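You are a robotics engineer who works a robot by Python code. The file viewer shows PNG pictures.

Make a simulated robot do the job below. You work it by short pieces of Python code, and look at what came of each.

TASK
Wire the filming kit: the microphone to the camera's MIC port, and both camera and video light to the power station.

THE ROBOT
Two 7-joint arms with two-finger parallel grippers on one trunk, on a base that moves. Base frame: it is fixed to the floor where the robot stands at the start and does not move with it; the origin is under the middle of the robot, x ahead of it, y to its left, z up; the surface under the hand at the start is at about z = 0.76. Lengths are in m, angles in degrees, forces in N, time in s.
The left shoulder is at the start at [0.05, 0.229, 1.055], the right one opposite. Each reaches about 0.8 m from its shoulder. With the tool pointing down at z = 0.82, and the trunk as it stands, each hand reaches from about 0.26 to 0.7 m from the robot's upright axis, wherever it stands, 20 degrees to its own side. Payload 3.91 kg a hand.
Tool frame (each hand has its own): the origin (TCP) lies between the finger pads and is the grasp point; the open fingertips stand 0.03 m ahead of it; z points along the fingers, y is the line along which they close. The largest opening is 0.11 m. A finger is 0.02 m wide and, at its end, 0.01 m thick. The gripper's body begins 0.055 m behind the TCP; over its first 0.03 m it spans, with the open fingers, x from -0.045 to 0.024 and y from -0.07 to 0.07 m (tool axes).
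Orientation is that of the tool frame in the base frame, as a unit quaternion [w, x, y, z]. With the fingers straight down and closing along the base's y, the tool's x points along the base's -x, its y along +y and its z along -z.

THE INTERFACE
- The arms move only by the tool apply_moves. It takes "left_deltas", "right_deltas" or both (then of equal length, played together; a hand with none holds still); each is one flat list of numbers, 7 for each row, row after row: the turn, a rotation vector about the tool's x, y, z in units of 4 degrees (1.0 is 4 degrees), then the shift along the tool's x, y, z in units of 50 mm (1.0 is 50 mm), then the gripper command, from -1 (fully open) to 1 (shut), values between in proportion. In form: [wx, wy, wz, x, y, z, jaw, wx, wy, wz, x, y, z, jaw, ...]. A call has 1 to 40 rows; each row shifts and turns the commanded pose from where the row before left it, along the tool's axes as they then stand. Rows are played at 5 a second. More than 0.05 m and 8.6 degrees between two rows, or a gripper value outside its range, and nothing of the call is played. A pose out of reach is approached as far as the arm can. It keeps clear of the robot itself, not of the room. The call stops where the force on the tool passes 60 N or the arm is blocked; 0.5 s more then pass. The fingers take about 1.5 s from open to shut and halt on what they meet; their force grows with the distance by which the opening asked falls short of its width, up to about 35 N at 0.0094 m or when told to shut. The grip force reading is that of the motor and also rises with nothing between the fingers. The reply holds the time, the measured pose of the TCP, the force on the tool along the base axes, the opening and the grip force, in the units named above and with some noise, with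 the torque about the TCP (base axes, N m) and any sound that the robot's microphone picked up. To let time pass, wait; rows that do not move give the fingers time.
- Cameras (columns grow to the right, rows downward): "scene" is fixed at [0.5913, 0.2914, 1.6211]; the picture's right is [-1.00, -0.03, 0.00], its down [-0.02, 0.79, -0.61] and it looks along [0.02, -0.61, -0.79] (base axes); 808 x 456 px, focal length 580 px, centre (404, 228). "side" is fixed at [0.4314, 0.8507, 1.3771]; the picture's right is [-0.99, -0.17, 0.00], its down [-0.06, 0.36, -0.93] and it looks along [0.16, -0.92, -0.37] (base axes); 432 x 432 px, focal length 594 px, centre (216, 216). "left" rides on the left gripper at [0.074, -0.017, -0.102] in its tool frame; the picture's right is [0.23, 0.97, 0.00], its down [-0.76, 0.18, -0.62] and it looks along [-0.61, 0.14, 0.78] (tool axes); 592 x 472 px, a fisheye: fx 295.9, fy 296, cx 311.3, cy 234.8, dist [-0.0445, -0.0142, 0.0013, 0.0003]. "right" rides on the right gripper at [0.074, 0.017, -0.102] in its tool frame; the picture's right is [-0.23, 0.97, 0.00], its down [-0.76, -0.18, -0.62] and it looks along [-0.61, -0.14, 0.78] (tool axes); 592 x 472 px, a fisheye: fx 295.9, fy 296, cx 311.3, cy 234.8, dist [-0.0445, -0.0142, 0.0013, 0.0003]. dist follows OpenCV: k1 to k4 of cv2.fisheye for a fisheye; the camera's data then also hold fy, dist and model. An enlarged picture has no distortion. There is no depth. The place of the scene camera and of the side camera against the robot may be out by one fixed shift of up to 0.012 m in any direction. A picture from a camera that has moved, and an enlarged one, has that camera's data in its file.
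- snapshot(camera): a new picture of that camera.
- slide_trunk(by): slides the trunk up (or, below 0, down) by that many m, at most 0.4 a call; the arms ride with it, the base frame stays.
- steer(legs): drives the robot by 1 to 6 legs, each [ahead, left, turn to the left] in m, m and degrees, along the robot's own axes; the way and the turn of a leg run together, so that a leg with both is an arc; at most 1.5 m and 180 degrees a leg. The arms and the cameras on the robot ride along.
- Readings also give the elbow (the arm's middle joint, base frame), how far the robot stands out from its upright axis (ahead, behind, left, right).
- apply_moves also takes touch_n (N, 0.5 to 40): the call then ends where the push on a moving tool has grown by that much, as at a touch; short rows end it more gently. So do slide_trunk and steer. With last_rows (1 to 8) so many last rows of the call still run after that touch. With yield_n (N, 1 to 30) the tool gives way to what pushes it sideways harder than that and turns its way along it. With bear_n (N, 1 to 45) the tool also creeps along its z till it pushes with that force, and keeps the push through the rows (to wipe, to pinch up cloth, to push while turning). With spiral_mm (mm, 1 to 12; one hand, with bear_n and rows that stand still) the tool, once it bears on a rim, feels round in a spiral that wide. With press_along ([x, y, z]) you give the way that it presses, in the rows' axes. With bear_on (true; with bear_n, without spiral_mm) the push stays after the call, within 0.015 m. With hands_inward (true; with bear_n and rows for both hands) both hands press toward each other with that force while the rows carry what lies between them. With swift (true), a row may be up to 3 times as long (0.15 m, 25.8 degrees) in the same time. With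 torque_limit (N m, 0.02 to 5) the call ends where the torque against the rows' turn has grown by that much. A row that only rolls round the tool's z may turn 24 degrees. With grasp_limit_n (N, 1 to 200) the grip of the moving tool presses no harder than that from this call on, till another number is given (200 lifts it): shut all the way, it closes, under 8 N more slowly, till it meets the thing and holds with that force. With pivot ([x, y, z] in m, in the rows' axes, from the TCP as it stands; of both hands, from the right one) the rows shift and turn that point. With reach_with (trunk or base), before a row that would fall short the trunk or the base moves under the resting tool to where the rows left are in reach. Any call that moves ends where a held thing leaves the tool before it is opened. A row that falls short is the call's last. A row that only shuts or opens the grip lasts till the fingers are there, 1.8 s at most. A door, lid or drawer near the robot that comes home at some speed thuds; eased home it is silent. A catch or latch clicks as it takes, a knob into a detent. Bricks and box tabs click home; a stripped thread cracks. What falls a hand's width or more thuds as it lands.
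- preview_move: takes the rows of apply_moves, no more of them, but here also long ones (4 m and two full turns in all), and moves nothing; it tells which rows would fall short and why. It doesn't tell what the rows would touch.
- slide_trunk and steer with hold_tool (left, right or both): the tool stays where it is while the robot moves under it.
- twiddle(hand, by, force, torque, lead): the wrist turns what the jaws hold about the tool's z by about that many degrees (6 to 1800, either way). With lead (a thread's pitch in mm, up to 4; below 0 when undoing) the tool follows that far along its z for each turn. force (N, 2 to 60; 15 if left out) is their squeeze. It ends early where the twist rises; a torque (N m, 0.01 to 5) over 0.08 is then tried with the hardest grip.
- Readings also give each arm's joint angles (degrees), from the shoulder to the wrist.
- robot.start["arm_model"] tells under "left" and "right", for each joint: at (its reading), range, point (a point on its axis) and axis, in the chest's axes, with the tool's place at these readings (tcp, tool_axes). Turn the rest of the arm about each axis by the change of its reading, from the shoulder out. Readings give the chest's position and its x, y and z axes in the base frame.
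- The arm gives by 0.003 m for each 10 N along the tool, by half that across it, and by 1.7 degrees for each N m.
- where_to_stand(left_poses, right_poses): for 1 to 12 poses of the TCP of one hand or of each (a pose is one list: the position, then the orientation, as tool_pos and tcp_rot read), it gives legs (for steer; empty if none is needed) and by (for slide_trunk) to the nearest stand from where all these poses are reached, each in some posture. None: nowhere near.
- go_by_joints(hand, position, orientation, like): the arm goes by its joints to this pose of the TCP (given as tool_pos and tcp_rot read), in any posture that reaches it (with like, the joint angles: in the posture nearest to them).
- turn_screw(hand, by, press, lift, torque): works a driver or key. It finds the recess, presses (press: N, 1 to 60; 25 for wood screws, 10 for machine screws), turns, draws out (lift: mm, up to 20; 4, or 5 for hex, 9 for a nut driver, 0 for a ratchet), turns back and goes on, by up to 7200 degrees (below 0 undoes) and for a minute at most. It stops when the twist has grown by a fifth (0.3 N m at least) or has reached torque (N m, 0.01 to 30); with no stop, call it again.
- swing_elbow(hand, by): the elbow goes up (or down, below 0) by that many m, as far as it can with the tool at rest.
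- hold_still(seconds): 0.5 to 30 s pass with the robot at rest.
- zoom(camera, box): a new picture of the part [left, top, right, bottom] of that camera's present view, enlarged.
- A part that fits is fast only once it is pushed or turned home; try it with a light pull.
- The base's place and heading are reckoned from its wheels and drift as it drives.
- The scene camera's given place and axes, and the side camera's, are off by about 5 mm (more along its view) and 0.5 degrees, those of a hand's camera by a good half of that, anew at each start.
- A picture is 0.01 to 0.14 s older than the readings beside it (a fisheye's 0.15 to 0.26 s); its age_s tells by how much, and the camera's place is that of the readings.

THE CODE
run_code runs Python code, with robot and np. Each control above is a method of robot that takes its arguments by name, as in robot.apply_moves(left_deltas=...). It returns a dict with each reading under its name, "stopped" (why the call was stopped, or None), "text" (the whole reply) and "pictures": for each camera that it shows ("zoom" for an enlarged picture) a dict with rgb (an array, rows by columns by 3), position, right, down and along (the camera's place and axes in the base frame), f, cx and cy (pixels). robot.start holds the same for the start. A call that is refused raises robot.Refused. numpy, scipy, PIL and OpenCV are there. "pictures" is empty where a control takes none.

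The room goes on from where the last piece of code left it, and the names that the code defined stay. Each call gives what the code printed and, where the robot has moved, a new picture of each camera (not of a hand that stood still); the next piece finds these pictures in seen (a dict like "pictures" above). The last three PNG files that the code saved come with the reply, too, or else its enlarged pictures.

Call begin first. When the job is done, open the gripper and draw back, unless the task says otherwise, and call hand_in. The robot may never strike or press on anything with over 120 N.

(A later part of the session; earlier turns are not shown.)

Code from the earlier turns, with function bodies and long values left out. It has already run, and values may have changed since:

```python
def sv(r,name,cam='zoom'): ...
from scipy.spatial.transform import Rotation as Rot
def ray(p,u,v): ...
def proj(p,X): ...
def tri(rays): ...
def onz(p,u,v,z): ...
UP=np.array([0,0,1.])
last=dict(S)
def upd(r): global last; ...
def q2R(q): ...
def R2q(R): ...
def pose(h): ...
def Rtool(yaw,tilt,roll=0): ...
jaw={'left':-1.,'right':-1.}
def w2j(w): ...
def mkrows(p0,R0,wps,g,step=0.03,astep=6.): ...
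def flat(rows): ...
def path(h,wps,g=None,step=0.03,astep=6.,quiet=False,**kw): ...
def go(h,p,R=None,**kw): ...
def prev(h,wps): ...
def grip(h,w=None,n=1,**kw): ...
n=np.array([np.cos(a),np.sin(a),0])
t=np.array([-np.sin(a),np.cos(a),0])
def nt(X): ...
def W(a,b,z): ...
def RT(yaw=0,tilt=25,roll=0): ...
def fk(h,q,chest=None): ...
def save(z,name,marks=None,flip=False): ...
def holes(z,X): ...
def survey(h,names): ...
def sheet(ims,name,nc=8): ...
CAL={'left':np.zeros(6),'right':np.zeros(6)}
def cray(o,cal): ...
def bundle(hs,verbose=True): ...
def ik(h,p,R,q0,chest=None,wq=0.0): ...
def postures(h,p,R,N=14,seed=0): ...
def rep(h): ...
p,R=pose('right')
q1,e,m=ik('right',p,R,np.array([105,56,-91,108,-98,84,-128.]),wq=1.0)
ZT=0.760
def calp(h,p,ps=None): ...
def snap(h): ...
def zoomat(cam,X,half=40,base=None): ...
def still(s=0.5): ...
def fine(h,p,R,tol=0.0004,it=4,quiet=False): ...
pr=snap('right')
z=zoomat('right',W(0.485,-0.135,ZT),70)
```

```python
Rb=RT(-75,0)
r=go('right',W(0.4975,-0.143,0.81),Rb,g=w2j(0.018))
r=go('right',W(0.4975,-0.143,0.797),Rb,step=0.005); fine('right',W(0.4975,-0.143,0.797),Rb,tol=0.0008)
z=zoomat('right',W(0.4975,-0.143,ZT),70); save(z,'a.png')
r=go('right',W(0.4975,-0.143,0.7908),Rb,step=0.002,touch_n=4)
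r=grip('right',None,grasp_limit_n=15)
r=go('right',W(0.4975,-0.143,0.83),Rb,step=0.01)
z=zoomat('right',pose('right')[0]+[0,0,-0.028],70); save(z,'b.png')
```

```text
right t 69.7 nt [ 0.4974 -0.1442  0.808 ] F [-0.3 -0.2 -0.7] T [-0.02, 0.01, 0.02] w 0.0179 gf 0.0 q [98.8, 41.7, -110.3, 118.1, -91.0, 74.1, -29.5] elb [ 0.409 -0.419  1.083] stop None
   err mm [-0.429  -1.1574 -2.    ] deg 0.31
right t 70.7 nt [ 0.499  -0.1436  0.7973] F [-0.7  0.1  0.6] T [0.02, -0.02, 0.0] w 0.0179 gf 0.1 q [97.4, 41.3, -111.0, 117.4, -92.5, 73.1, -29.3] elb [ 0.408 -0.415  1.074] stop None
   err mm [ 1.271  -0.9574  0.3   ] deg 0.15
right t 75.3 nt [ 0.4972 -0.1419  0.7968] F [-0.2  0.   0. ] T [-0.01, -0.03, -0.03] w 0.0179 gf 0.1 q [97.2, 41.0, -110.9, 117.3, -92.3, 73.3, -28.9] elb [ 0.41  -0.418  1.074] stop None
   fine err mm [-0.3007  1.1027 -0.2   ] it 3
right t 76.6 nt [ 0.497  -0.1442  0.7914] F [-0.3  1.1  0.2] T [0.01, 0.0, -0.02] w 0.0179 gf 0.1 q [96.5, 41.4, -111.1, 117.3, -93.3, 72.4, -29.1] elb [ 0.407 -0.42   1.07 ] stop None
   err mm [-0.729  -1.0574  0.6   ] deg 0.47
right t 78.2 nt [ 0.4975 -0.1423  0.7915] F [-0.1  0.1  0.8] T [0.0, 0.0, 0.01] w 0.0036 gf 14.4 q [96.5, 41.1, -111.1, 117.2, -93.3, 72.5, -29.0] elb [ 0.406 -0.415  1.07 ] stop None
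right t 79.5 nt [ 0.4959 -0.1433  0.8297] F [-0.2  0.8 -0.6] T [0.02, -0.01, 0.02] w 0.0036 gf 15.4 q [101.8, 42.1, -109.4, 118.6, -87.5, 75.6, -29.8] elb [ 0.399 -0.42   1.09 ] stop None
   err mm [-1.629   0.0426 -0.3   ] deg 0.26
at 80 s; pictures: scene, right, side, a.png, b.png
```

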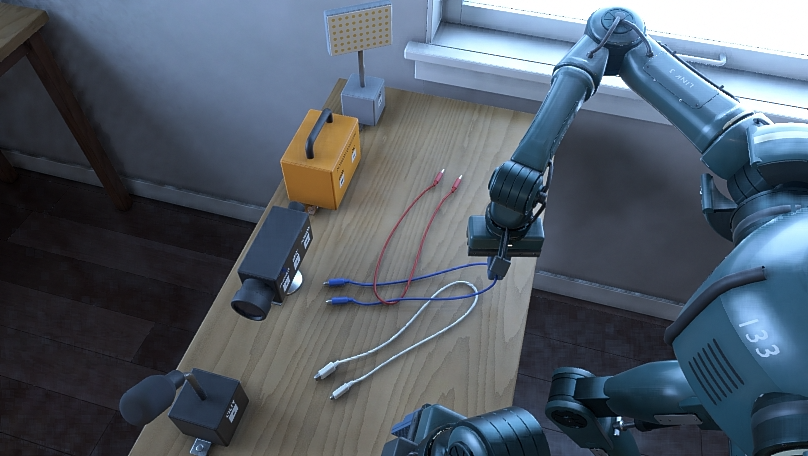

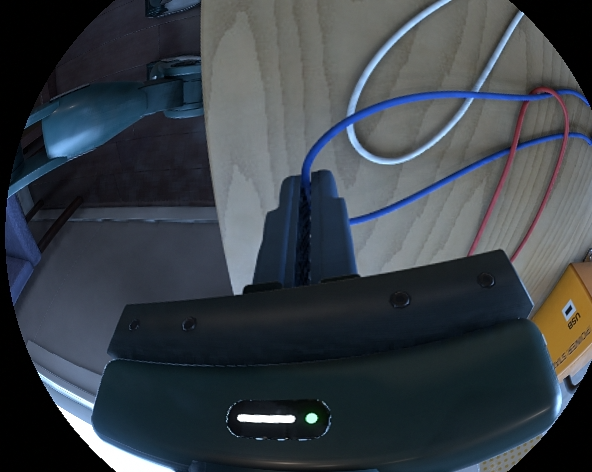

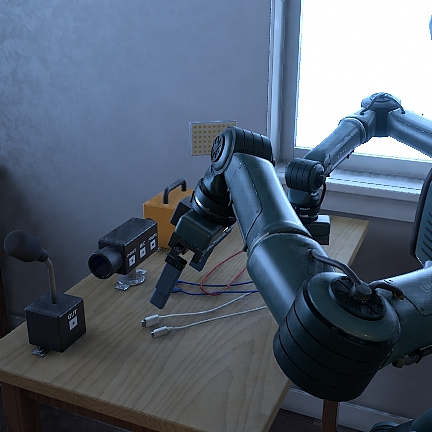

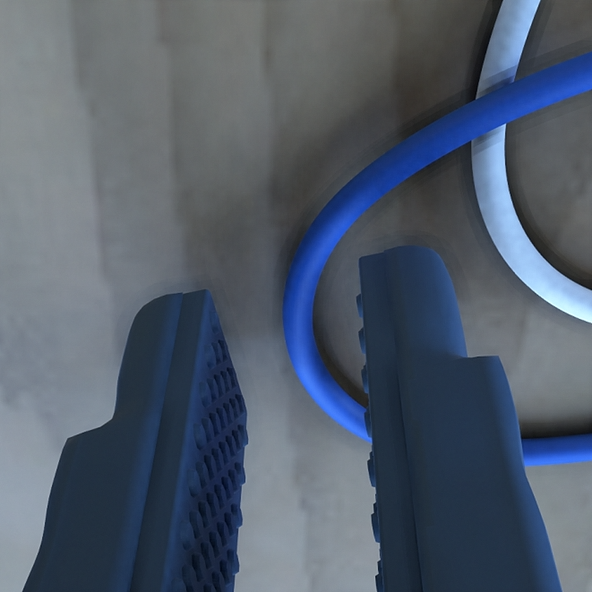

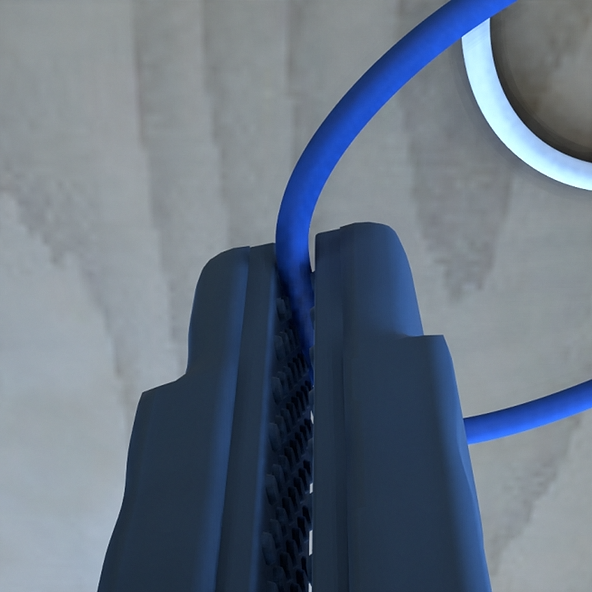

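```python
prev('left',[(W(0.40,0.36,0.98),RT(10,10))])
r=go('left',W(0.40,0.36,0.98),RT(10,10))
r=go('right',W(0.50,-0.143,0.95),Rb,step=0.012)
z=zoomat('side',W(0.63,-0.1,0.85),90); save(z,'a.png')
z=zoomat('scene',W(0.63,-0.1,0.8),90); save(z,'b.png')
```

```text
every row is in reach
left t 81.2 nt [0.3999 0.3601 0.9802] F [ 0.2 -0.4  0.1] T [-0.03, 0.0, -0.02] w 0.1098 gf 0.0 q [109.6, 92.9, -80.2, 135.2, -77.4, 104.9, -127.1] elb [0.158 0.543 1.051] stop None
   err mm [-0.1258  0.105   0.2   ] deg 0.4
right t 83.7 nt [ 0.4985 -0.1434  0.9498] F [-0.1  0.2 -0.1] T [-0.01, 0.01, 0.01] w 0.0036 gf 14.2 q [113.9, 42.5, -100.3, 115.8, -71.8, 88.1, -33.1] elb [ 0.388 -0.423  1.142] stop None
   err mm [-1.5569 -0.0611 -0.2   ] deg 0.34
at 84 s; pictures: scene, right, left, side, a.png, b.png
```

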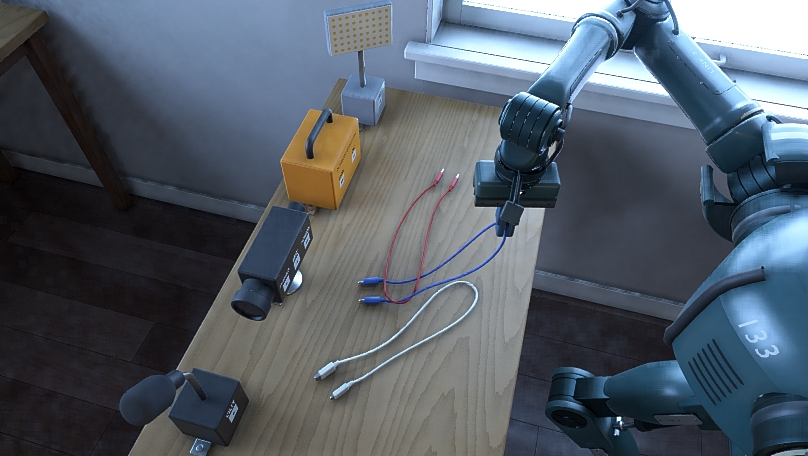

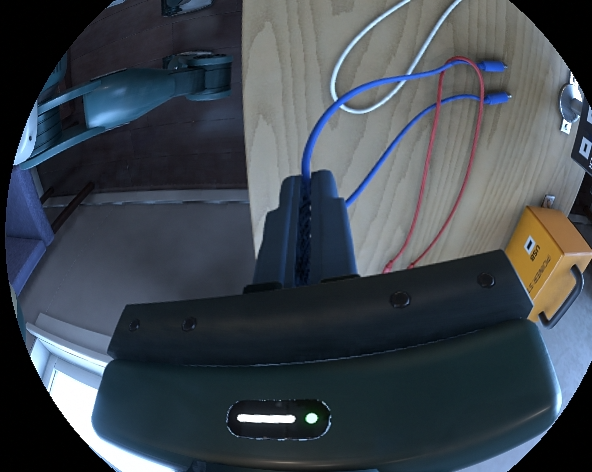

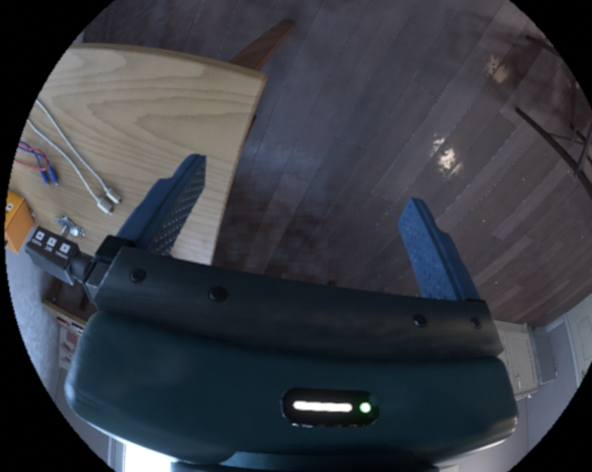

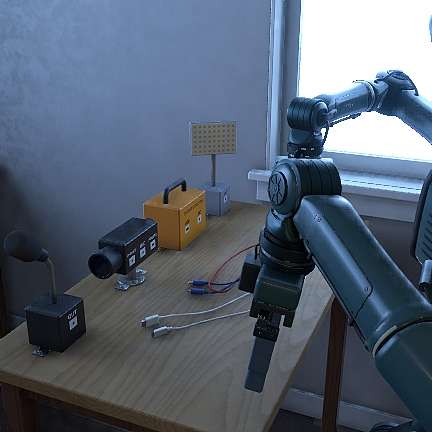

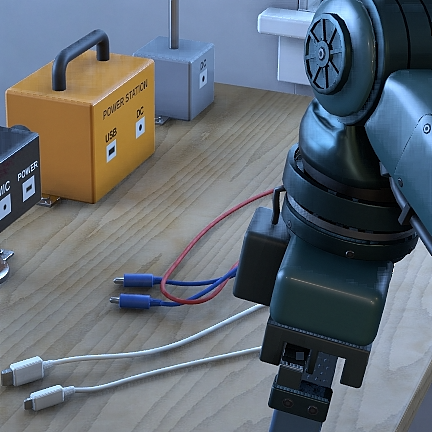

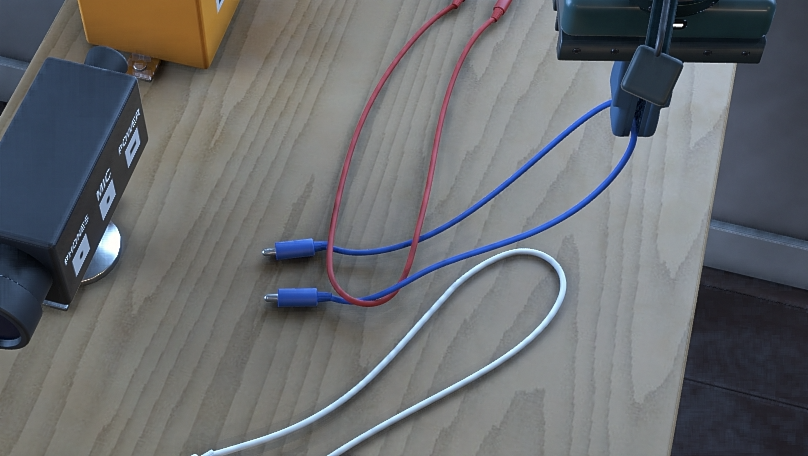

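```python
r=go('left',W(0.33,0.42,0.98),RT(20,5))
prev('right',[(W(0.56,-0.11,1.15),RT(-75,0))])
r=go('right',W(0.53,-0.125,1.06),Rb,step=0.01)
z=zoomat('side',W(0.6,-0.1,0.85),90); save(z,'a.png')
z=zoomat('scene',W(0.6,-0.1,0.82),90); save(z,'b.png')
```

```text
left t 89.0 nt [0.3286 0.4182 0.9812] F [-0.1  0.4  0.3] T [0.01, 0.0, -0.01] w 0.1098 gf 0.1 q [104.5, 110.4, -72.3, 135.8, -73.7, 111.7, -132.9] elb [0.073 0.525 1.037] stop None
   err mm [-1.7584 -1.4604  1.2   ] deg 0.4
every row is in reach
right t 91.7 nt [ 0.5298 -0.1241  1.0615] F [-0.1  1.2 -0.3] T [0.02, -0.04, 0.01] w 0.0036 gf 14.0 q [121.0, 34.5, -93.8, 98.6, -62.7, 99.7, -39.3] elb [ 0.393 -0.387  1.19 ] stop None
   err mm [0.0155 0.9145 1.5   ] deg 0.28
at 92 s; pictures: scene, right, left, side, a.png, b.png
```

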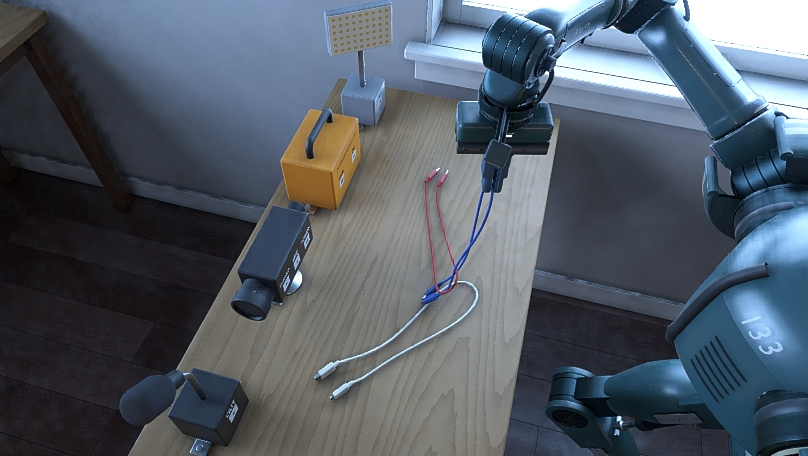

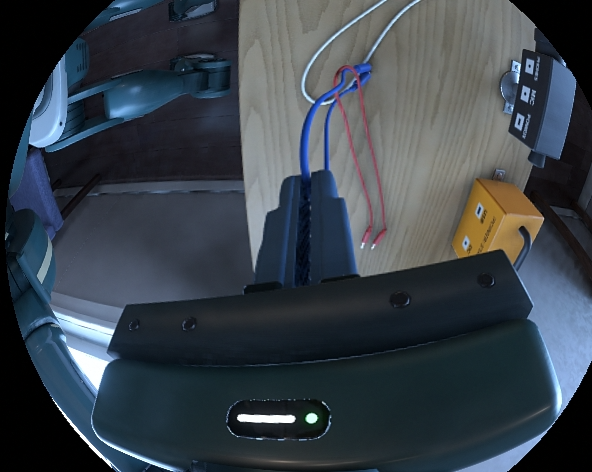

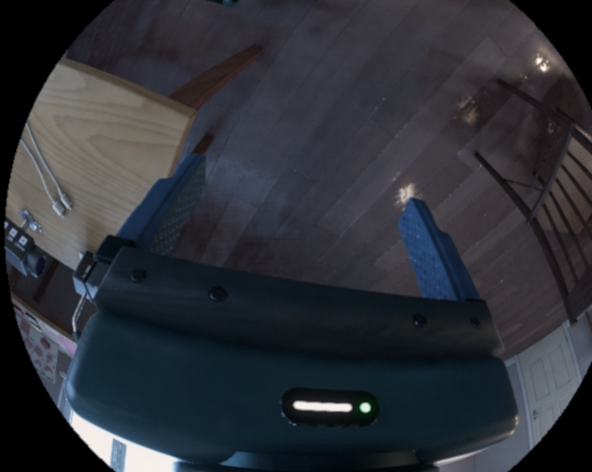

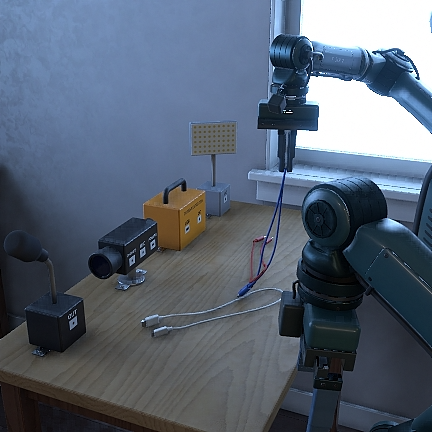

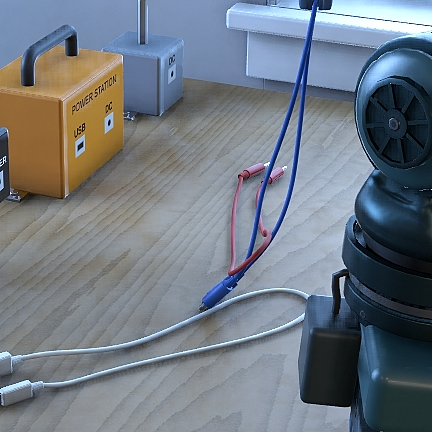

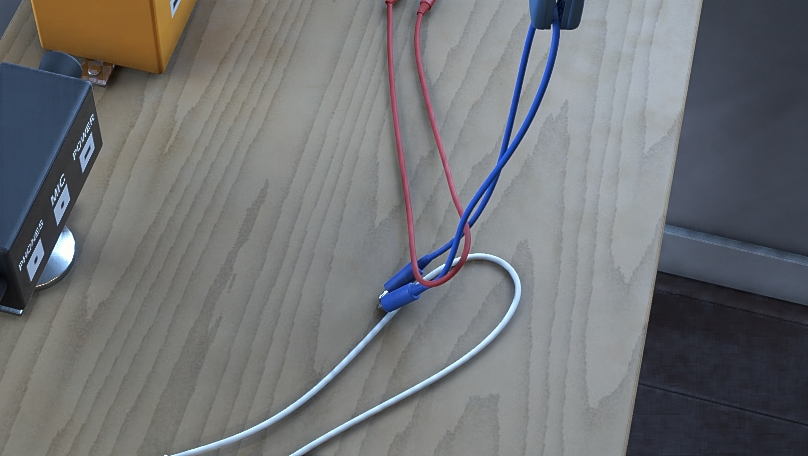

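```python
prev('right',[(W(0.61,-0.11,1.085),Rb),(W(0.63,-0.11,1.14),Rb)])
r=path('right',[(W(0.61,-0.11,1.085),Rb),(W(0.63,-0.11,1.14),Rb)],step=0.008)
still(1.0)
z=zoomat('side',W(0.6,-0.1,0.85),90); save(z,'a.png')
z=zoomat('scene',W(0.6,-0.15,0.82),100); save(z,'b.png')
```

```text
every row is in reach
right t 98.0 nt [ 0.6303 -0.1101  1.1383] F [-0.6  0.4  0.7] T [0.0, 0.01, -0.01] w 0.0036 gf 14.1 q [124.3, 16.1, -98.1, 57.8, -62.7, 108.7, -61.1] elb [ 0.417 -0.292  1.227] stop None
   err mm [ 0.2241 -0.1992 -1.7   ] deg 0.28
at 100 s; pictures: scene, right, side, a.png, b.png
```

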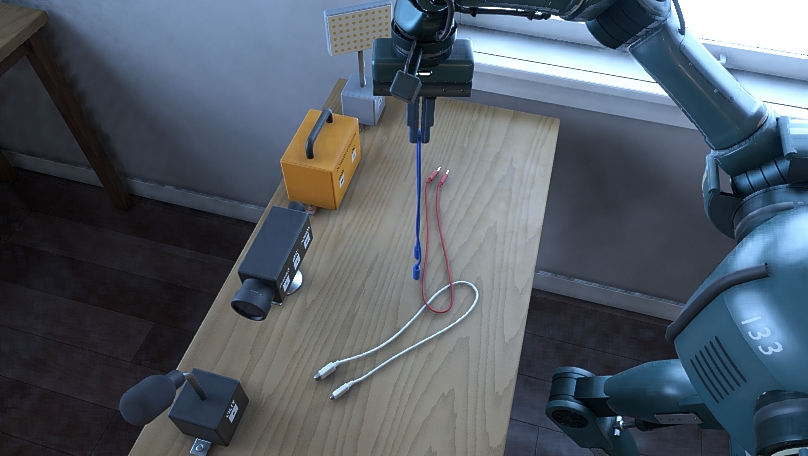

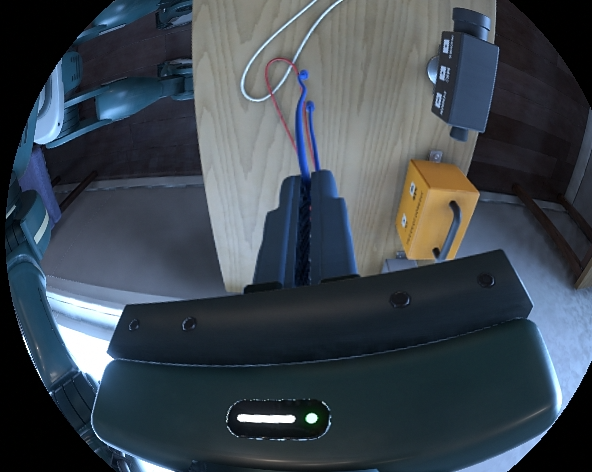

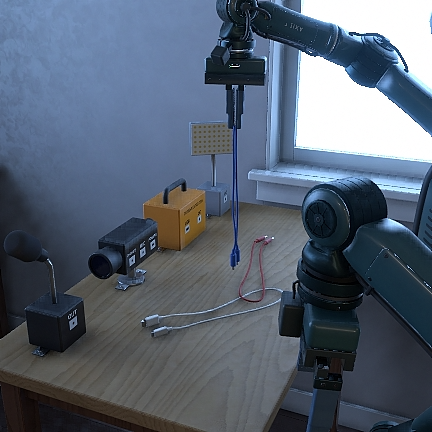

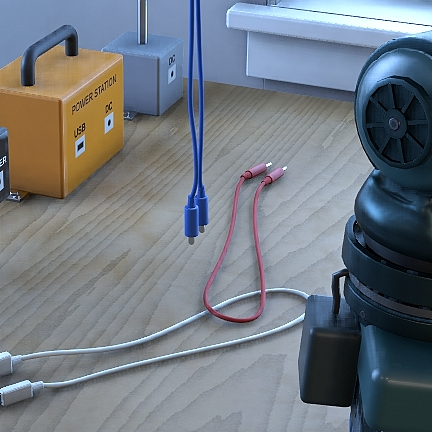

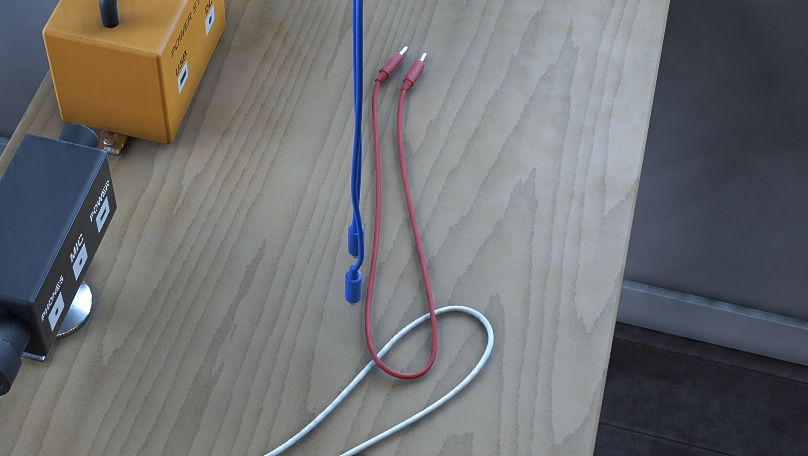

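```python
wp1=[(W(0.66,-0.3,1.14),RT(-85,0,20)),(W(0.72,-0.47,1.125),RT(-90,0,35))]
wp2=[(W(0.72,-0.47,1.08),RT(-90,0,33))]+[(W(0.73-0.265*np.sin(f),-0.47,0.797+0.275*np.cos(f)),RT(-90,0,33*(1-f/1.57))) for f in np.radians([15,30,45,60,75,90])]
prev('right',wp1+wp2)
r=path('right',wp1,step=0.012,astep=3); still(2)
z=zoomat('scene',W(0.68,-0.47,0.85),100); save(z,'b.png')
```

```text
every row is in reach
right t 107.0 nt [ 0.7188 -0.471   1.1245] F [ 0.2  0.1 -0.1] T [0.03, 0.04, -0.01] w 0.0036 gf 14.2 q [121.7, 53.9, -99.6, 56.7, -85.0, 78.6, -87.2] elb [ 0.336 -0.466  1.157] stop None
   err mm [-1.406  -0.7228 -0.5   ] deg 0.24
at 109 s; pictures: scene, right, side, b.png
```

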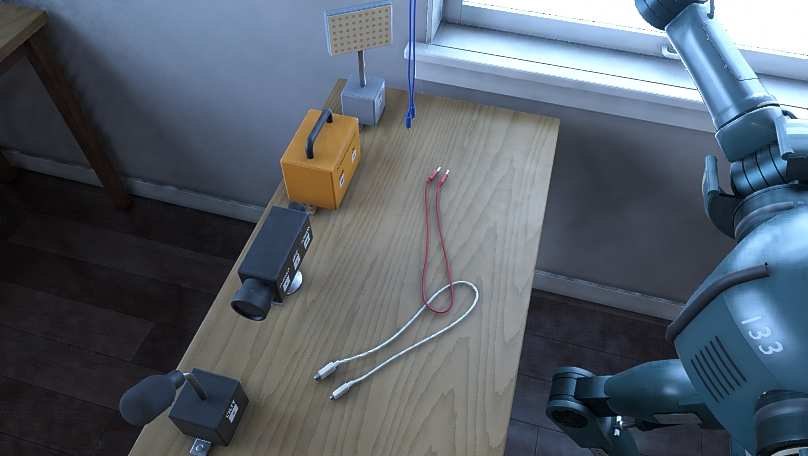

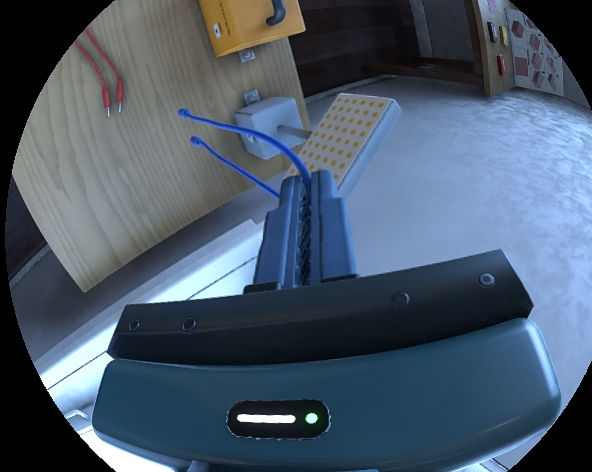

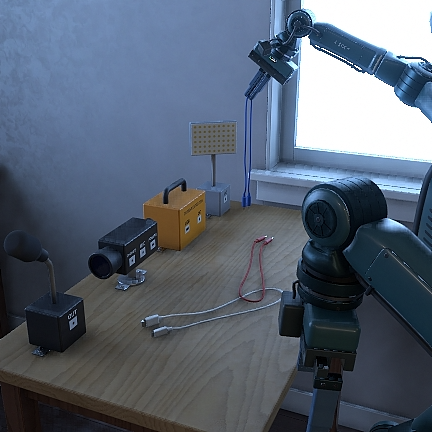

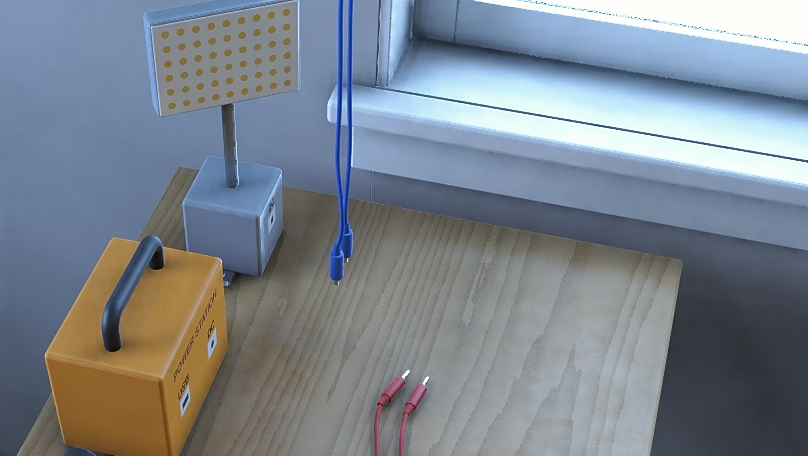

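```python
r=path('right',wp2[:4],step=0.012,astep=3)
z=zoomat('scene',W(0.68,-0.47,0.80),80); save(z,'a.png')
r=path('right',wp2[4:],step=0.012,astep=3)
z=zoomat('scene',W(0.62,-0.47,0.78),90); save(z,'b.png')
```

```text
right t 114.6 nt [ 0.5414 -0.4684  0.9919] F [ 0.6 -0.2  0. ] T [-0.01, 0.02, 0.01] w 0.0036 gf 14.2 q [122.7, 83.9, -103.4, 100.4, -87.8, 92.5, -72.9] elb [ 0.211 -0.536  1.078] stop None
   err mm [-0.843   1.8653  0.4456] deg 0.32
right t 119.3 nt [ 0.4642 -0.4686  0.7955] F [-0.5 -0.1 -0.6] T [0.0, 0.01, 0.0] w 0.0036 gf 14.4 q [101.9, 90.8, -114.4, 107.5, -94.0, 78.4, -72.5] elb [ 0.18  -0.535  1.049] stop None
   err mm [-0.4667  1.5512 -1.5   ] deg 0.28
at 119 s; pictures: scene, right, side, a.png, b.png
```

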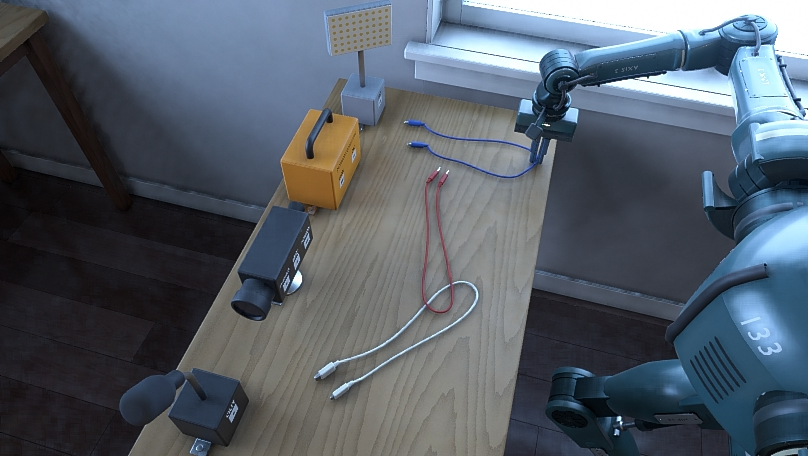

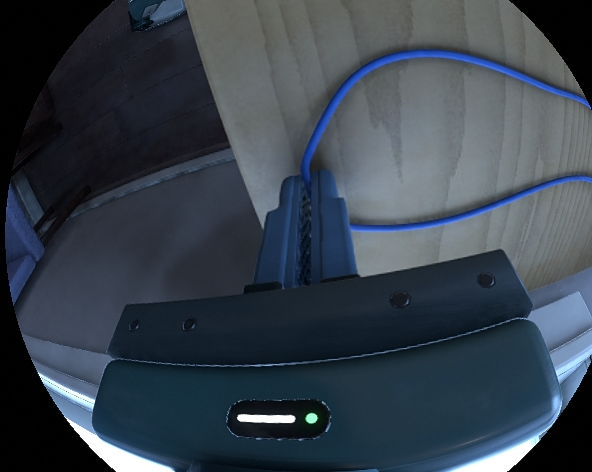

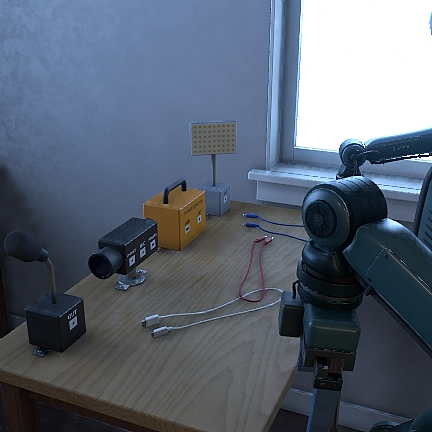

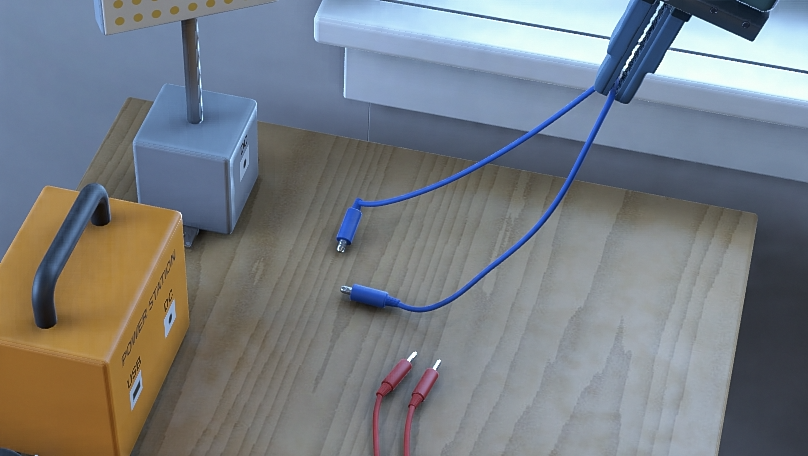

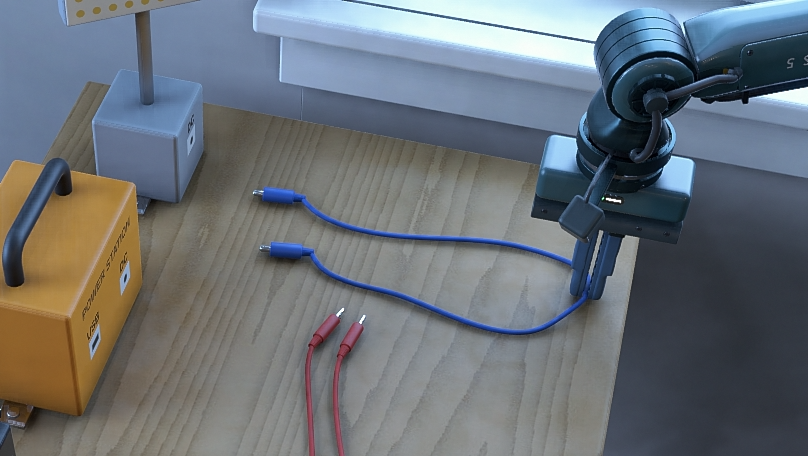

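```python
r=go('right',W(0.467,-0.47,0.793),RT(-90,0))
r=grip('right',0.02,n=3)
r=path('right',[(W(0.467,-0.47,0.88),RT(-90,0)),(W(0.50,-0.40,1.0),RT(-40,15))])
wp=[(W(0.50,0.15,1.0),RT(-70,0)),(W(0.56,-0.02,0.92),RT(-170,0)),(W(0.55,-0.05,0.85),RT(-180,0))]
prev('left',wp)
r=path('left',wp,g=w2j(0.04)); still()
```

```text
right t 120.1 nt [ 0.4665 -0.4698  0.7923] F [-0.3 -1.   0.2] T [0.0, -0.01, -0.03] w 0.0036 gf 14.8 q [101.6, 90.6, -114.5, 107.0, -94.1, 77.3, -72.8] elb [ 0.181 -0.54   1.048] stop None
   err mm [-0.409   0.3282 -0.7   ] deg 0.49
right t 121.0 nt [ 0.4665 -0.4698  0.7923] F [-0.7  0.5 -0.2] T [0.0, 0.01, 0.0] w 0.0206 gf 0.0 q [101.6, 90.6, -114.5, 107.0, -94.1, 77.3, -72.8] elb [ 0.181 -0.54   1.048] stop None
right t 123.8 nt [ 0.5036 -0.3999  1.0037] F [-0.2  0.   0. ] T [0.03, -0.03, 0.0] w 0.0206 gf 0.0 q [115.5, 79.3, -92.1, 115.4, -90.6, 105.5, -105.7] elb [ 0.234 -0.525  1.088] stop None
   err mm [ 3.5462 -0.7796  3.7   ] deg 0.44
left hand would fall short: row 8, 9, 10, 11, 12, 13, 14, 15, 16, 17, 18, 19 (row 8: joint 6, 7 at its end (1 is at the shoulder); short by 0.004 m and 1.0 degrees; another posture of the arm reaches the last pose; with reach_with the robot looks for a place from which the rows are in reach)
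left t 127.5 nt [0.4991 0.1521 0.997 ] F [-0.1  0.4  0.6] T [-0.02, 0.0, 0.01] w 0.0406 gf 0.0 q [90.5, 38.4, -63.5, 112.3, -79.1, 114.8, -172.5] elb [0.411 0.411 1.059] stop None
   >> left hand out of reach, approached as far as the arm can: row 15 (row 15: joint 6, 7 at its end (1 is at the shoulder); short by 0.004 m and 1.0 degrees)
   err mm [ -1.1972 208.3501 147.    ] deg 111.67
at 128 s; pictures: scene, right, left, side
```

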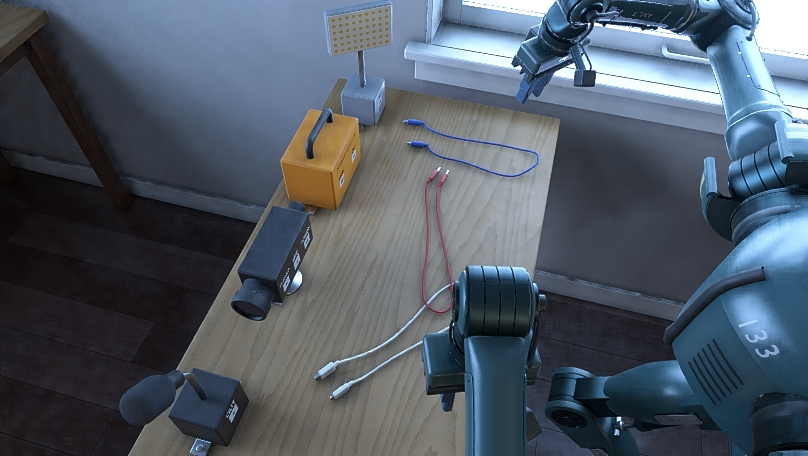

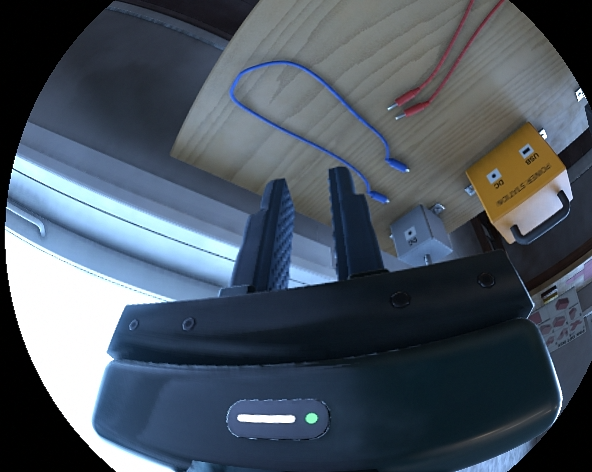

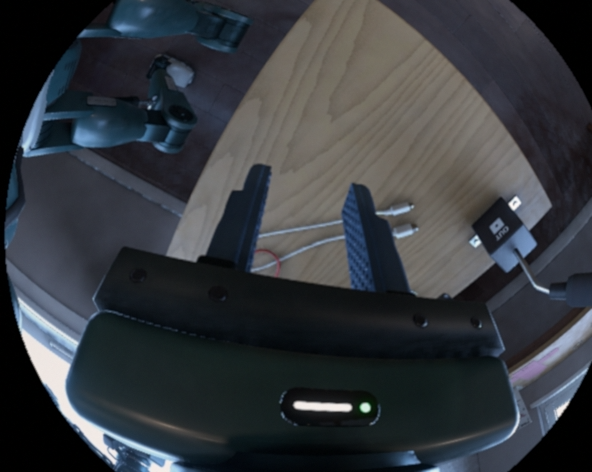

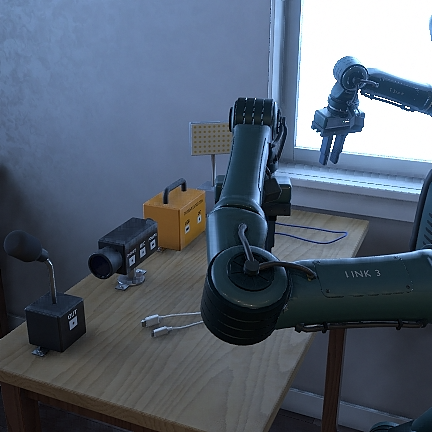

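```python
def reach(h,wps):
    p0,R0=pose(h); rows=mkrows(p0,R0,[(np.array(p,float),R) for p,R in wps],jaw[h],0.06,12)
    tx=robot.preview_move(**{h+'_deltas':flat(rows)})['text']
    if 'every row is in reach' not in tx: raise RuntimeError(tx)
def mv(h,wps,**kw):
    reach(h,wps); r=path(h,wps,**kw)
    if 'out of reach' in r['text']: raise RuntimeError('fell short')
    return r
r=mv('left',[(W(0.52,0.10,0.95),RT(-20,5)),(W(0.58,-0.04,0.85),RT(0,0))]); still()
z=zoomat('left',W(0.565,-0.06,ZT),70); save(z,'a.png',[W(0.565,-0.06,ZT)])
```

```text
left t 131.7 nt [ 0.5774 -0.0407  0.8506] F [ 0.   0.  -0.4] T [0.01, -0.01, 0.0] w 0.0406 gf 0.1 q [87.0, 5.0, -87.9, 77.9, -92.9, 91.4, -107.4] elb [0.47  0.24  1.038] stop None
   err mm [-2.7165 -0.0052  0.6   ] deg 0.71
at 132 s; pictures: scene, left, side, a.png
```

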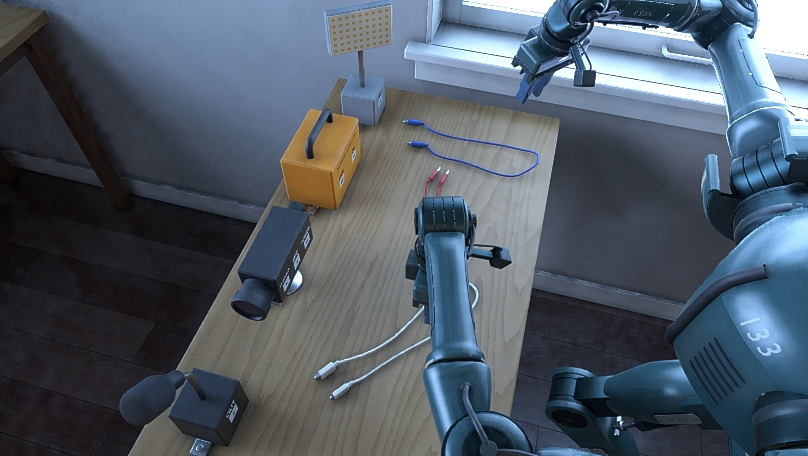

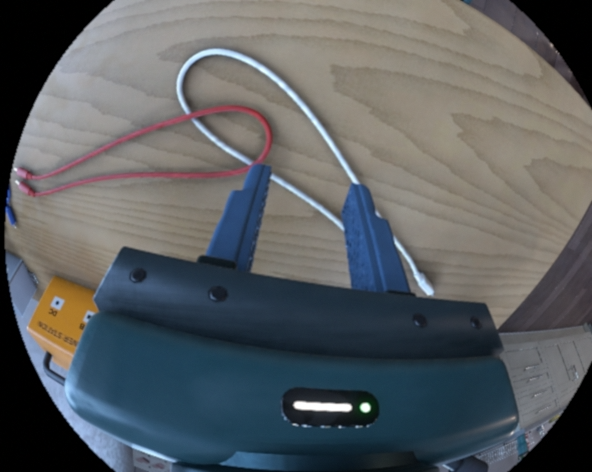

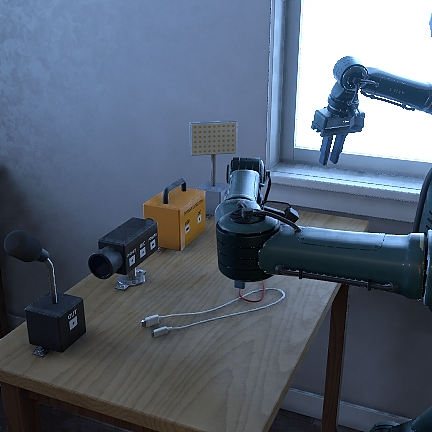

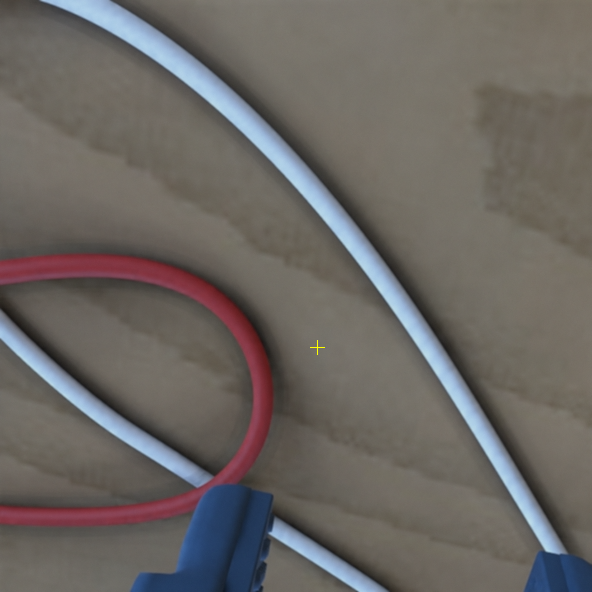

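```python
for uv in [(200,287),(240,325),(260,375),(260,420),(235,470),(205,487)]: print(uv,nt(onz(z,*uv,ZT+0.005)))
for uv in [(130,428),(205,480),(290,535),(370,275),(420,350)]: print('white',uv,nt(onz(z,*uv,ZT+0.002)))
A=onz(z,240,325,ZT+0.005);B=onz(z,260,420,ZT+0.005); d=nt(B-A); yw=np.degrees(np.arctan2(d[1],d[0])); C=onz(z,254,362,ZT+0.005); print(yw,nt(C))
Rr=RT(yw,0); C[2]=0.80
r=mv('left',[(C+[0,0,0.015],Rr)],g=w2j(0.016)); r=go('left',C,Rr,step=0.005); fine('left',C,Rr,tol=0.001)
z=zoomat('left',C-[0,0,0.04],60); save(z,'a.png')
```

```text
(200, 287) [ 0.5577 -0.083   0.765 ]
(240, 325) [ 0.5628 -0.0749  0.765 ]
(260, 375) [ 0.5714 -0.0699  0.765 ]
(260, 420) [ 0.5804 -0.0687  0.765 ]
(235, 470) [ 0.5923 -0.0723  0.765 ]
(205, 487) [ 0.5975 -0.0781  0.765 ]
white (130, 428) [ 0.5894 -0.0949  0.762 ]
white (205, 480) [ 0.5974 -0.0786  0.762 ]
white (290, 535) [ 0.6062 -0.0588  0.762 ]
white (370, 275) [ 0.5491 -0.0524  0.762 ]
white (420, 350) [ 0.5604 -0.04    0.762 ]
19.51794663863004 [ 0.5691 -0.0714  0.765 ]
left t 133.4 nt [ 0.5707 -0.0716  0.8146] F [0.2 0.4 0.2] T [-0.03, -0.03, 0.01] w 0.0155 gf 0.0 q [83.5, -0.1, -90.1, 73.9, -96.2, 88.0, -87.1] elb [0.463 0.212 1.018] stop None
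   err mm [ 1.4432 -0.6213 -0.4   ] deg 0.45
left t 134.4 nt [ 0.5696 -0.0707  0.8012] F [-1.4 -0.2  0.3] T [0.0, 0.01, -0.02] w 0.0155 gf 0.1 q [82.2, 0.0, -91.1, 73.9, -97.2, 86.7, -86.6] elb [0.467 0.21  1.009] stop None
   err mm [0.6432 0.5787 1.2   ] deg 0.01
left t 138.8 nt [ 0.57   -0.0713  0.8   ] F [ 0.1  0.6 -0.1] T [0.01, 0.02, -0.01] w 0.0155 gf 0.2 q [82.2, -0.2, -91.1, 73.4, -97.2, 86.7, -86.9] elb [0.468 0.211 1.01 ] stop None
   fine err mm [0.8478 0.0834 0.    ] it 3
at 139 s; pictures: scene, left, side, a.png
```

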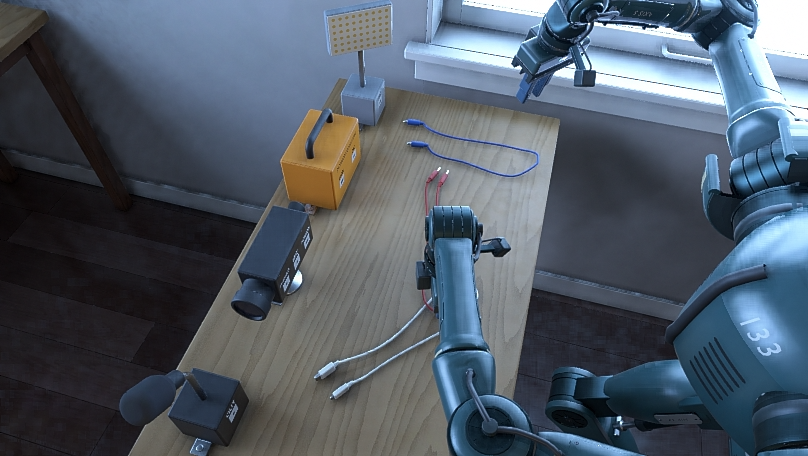

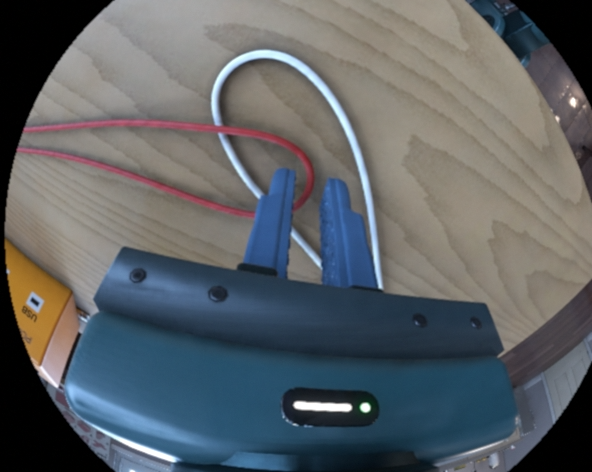

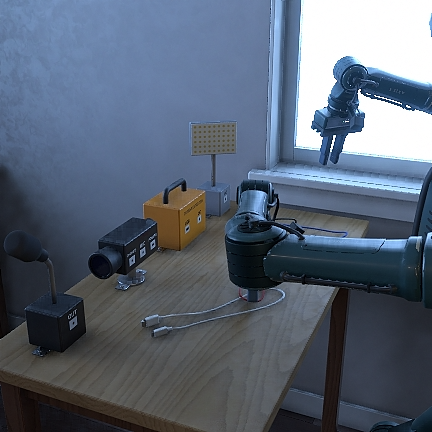

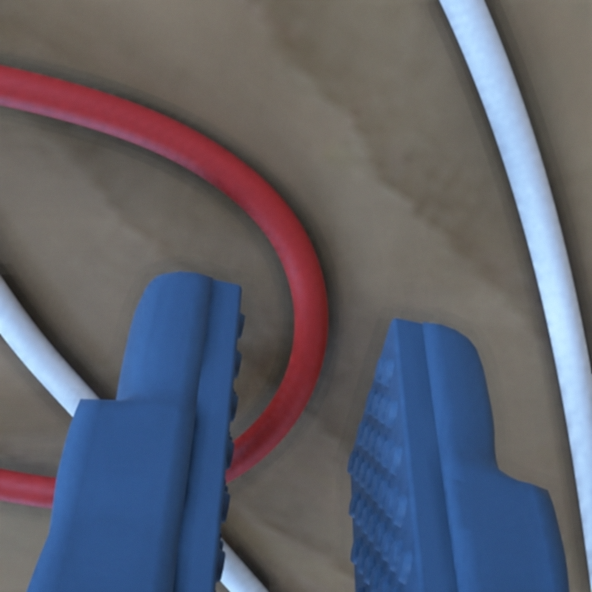

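```python
C[2]=0.7908
r=go('left',C,Rr,step=0.002,touch_n=4)
r=grip('left',None,grasp_limit_n=15)
r=mv('left',[(W(0.575,-0.075,0.83),Rr),(W(0.59,-0.09,1.0),Rr)],step=0.012)
r=upd(robot.slide_trunk(by=0.17)); rep('left'); rep('right'); print(last['chest position'])
still(1.5)
```

```text
left t 140.1 nt [ 0.5698 -0.0704  0.7919] F [ 0.1  0.2 -0.5] T [0.0, -0.03, -0.02] w 0.0155 gf 0.0 q [81.5, -0.1, -91.6, 73.3, -97.7, 85.9, -87.0] elb [0.467 0.212 1.005] stop None
   err mm [0.9432 0.7787 1.1   ] deg 0.01
left t 141.0 nt [ 0.5699 -0.0705  0.7918] F [ 0.4 -0.3  0.4] T [-0.02, 0.02, 0.02] w 0.0033 gf 18.5 q [81.5, -0.1, -91.6, 73.3, -97.7, 85.9, -87.0] elb [0.467 0.212 1.005] stop None
left t 145.2 nt [ 0.5886 -0.0896  1.0003] F [ 0.1 -0.3 -0.1] T [0.0, 0.0, -0.03] w 0.0033 gf 14.6 q [101.7, -7.7, -79.1, 57.9, -84.9, 103.8, -93.4] elb [0.459 0.17  1.116] stop None
   err mm [-1.3012  0.7368  0.3   ] deg 0.1
left t 148.0 nt [ 0.5892 -0.0887  1.171 ] F [-0.8  0.2 -0.8] T [0.02, 0.02, 0.01] w 0.0033 gf 14.1 q [100.9, -7.5, -78.8, 58.6, -85.7, 103.8, -93.1] elb [0.458 0.171 1.285] stop None
right t 148.0 nt [ 0.5023 -0.4009  1.1723] F [ 0.6 -0.3 -0.8] T [-0.02, 0.04, 0.01] w 0.0206 gf 0.1 q [121.6, 79.5, -99.3, 115.6, -90.1, 104.0, -105.6] elb [ 0.232 -0.531  1.262] stop None
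[0.1079, -0.0269, 1.2272]
at 150 s; pictures: scene, right, left, side
```

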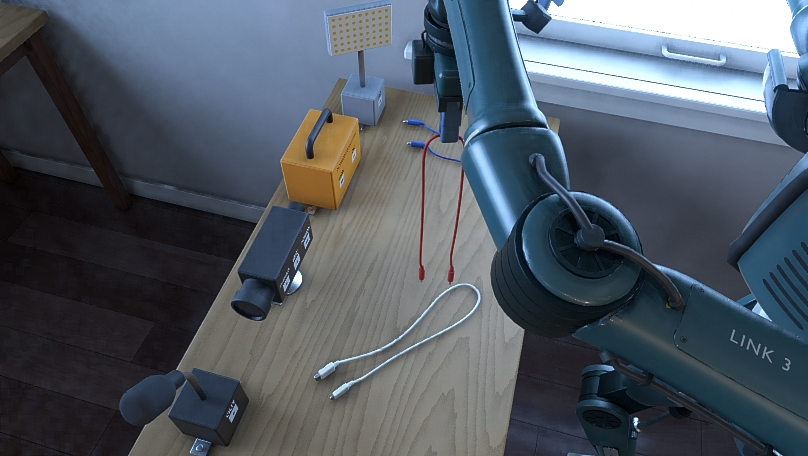

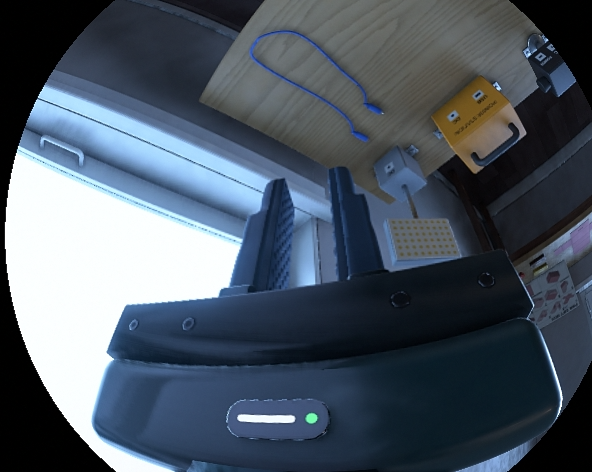

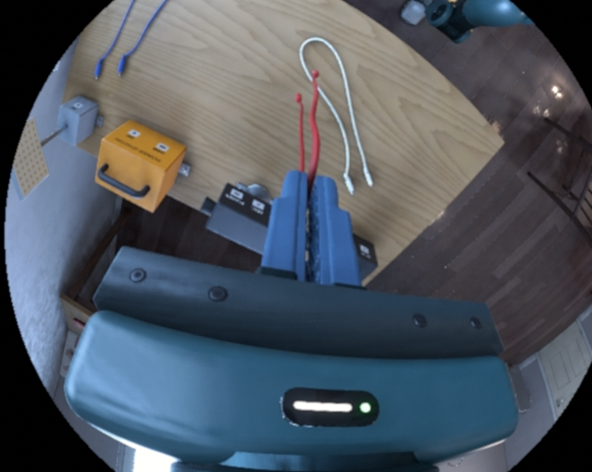

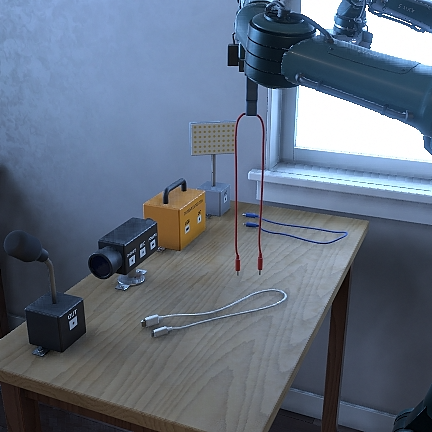

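```python
u_=np.cos(np.radians(22))*n+np.sin(np.radians(22))*t
P0=W(0.735,0.245,0)
wp1=[(W(0.62,0.10,1.17),RT(70,0,-5)),(P0+UP*1.16-u_*0.01,RT(110,0,-20))]
wp2=[(P0+UP*1.115-u_*0.012,RT(110,0,-20))]+[(P0-u_*0.30*np.sin(f)+UP*(0.797+0.31*np.cos(f)),RT(110,0,-20*(1-f/1.57))) for f in np.radians([15,30,45,60,75,90])]
reach('left',wp1+wp2)
r=path('left',wp1,step=0.012,astep=3); still(2)
```

```text
left t 157.7 nt [0.7254 0.2398 1.1584] F [-0.2  0.5 -0.2] T [-0.02, 0.01, -0.01] w 0.0033 gf 14.3 q [98.0, 33.7, -82.3, 72.4, -104.6, 92.6, -33.0] elb [0.425 0.386 1.266] stop None
   err mm [-0.6266 -1.3795 -1.6   ] deg 0.52
at 160 s; pictures: scene, left, side
```

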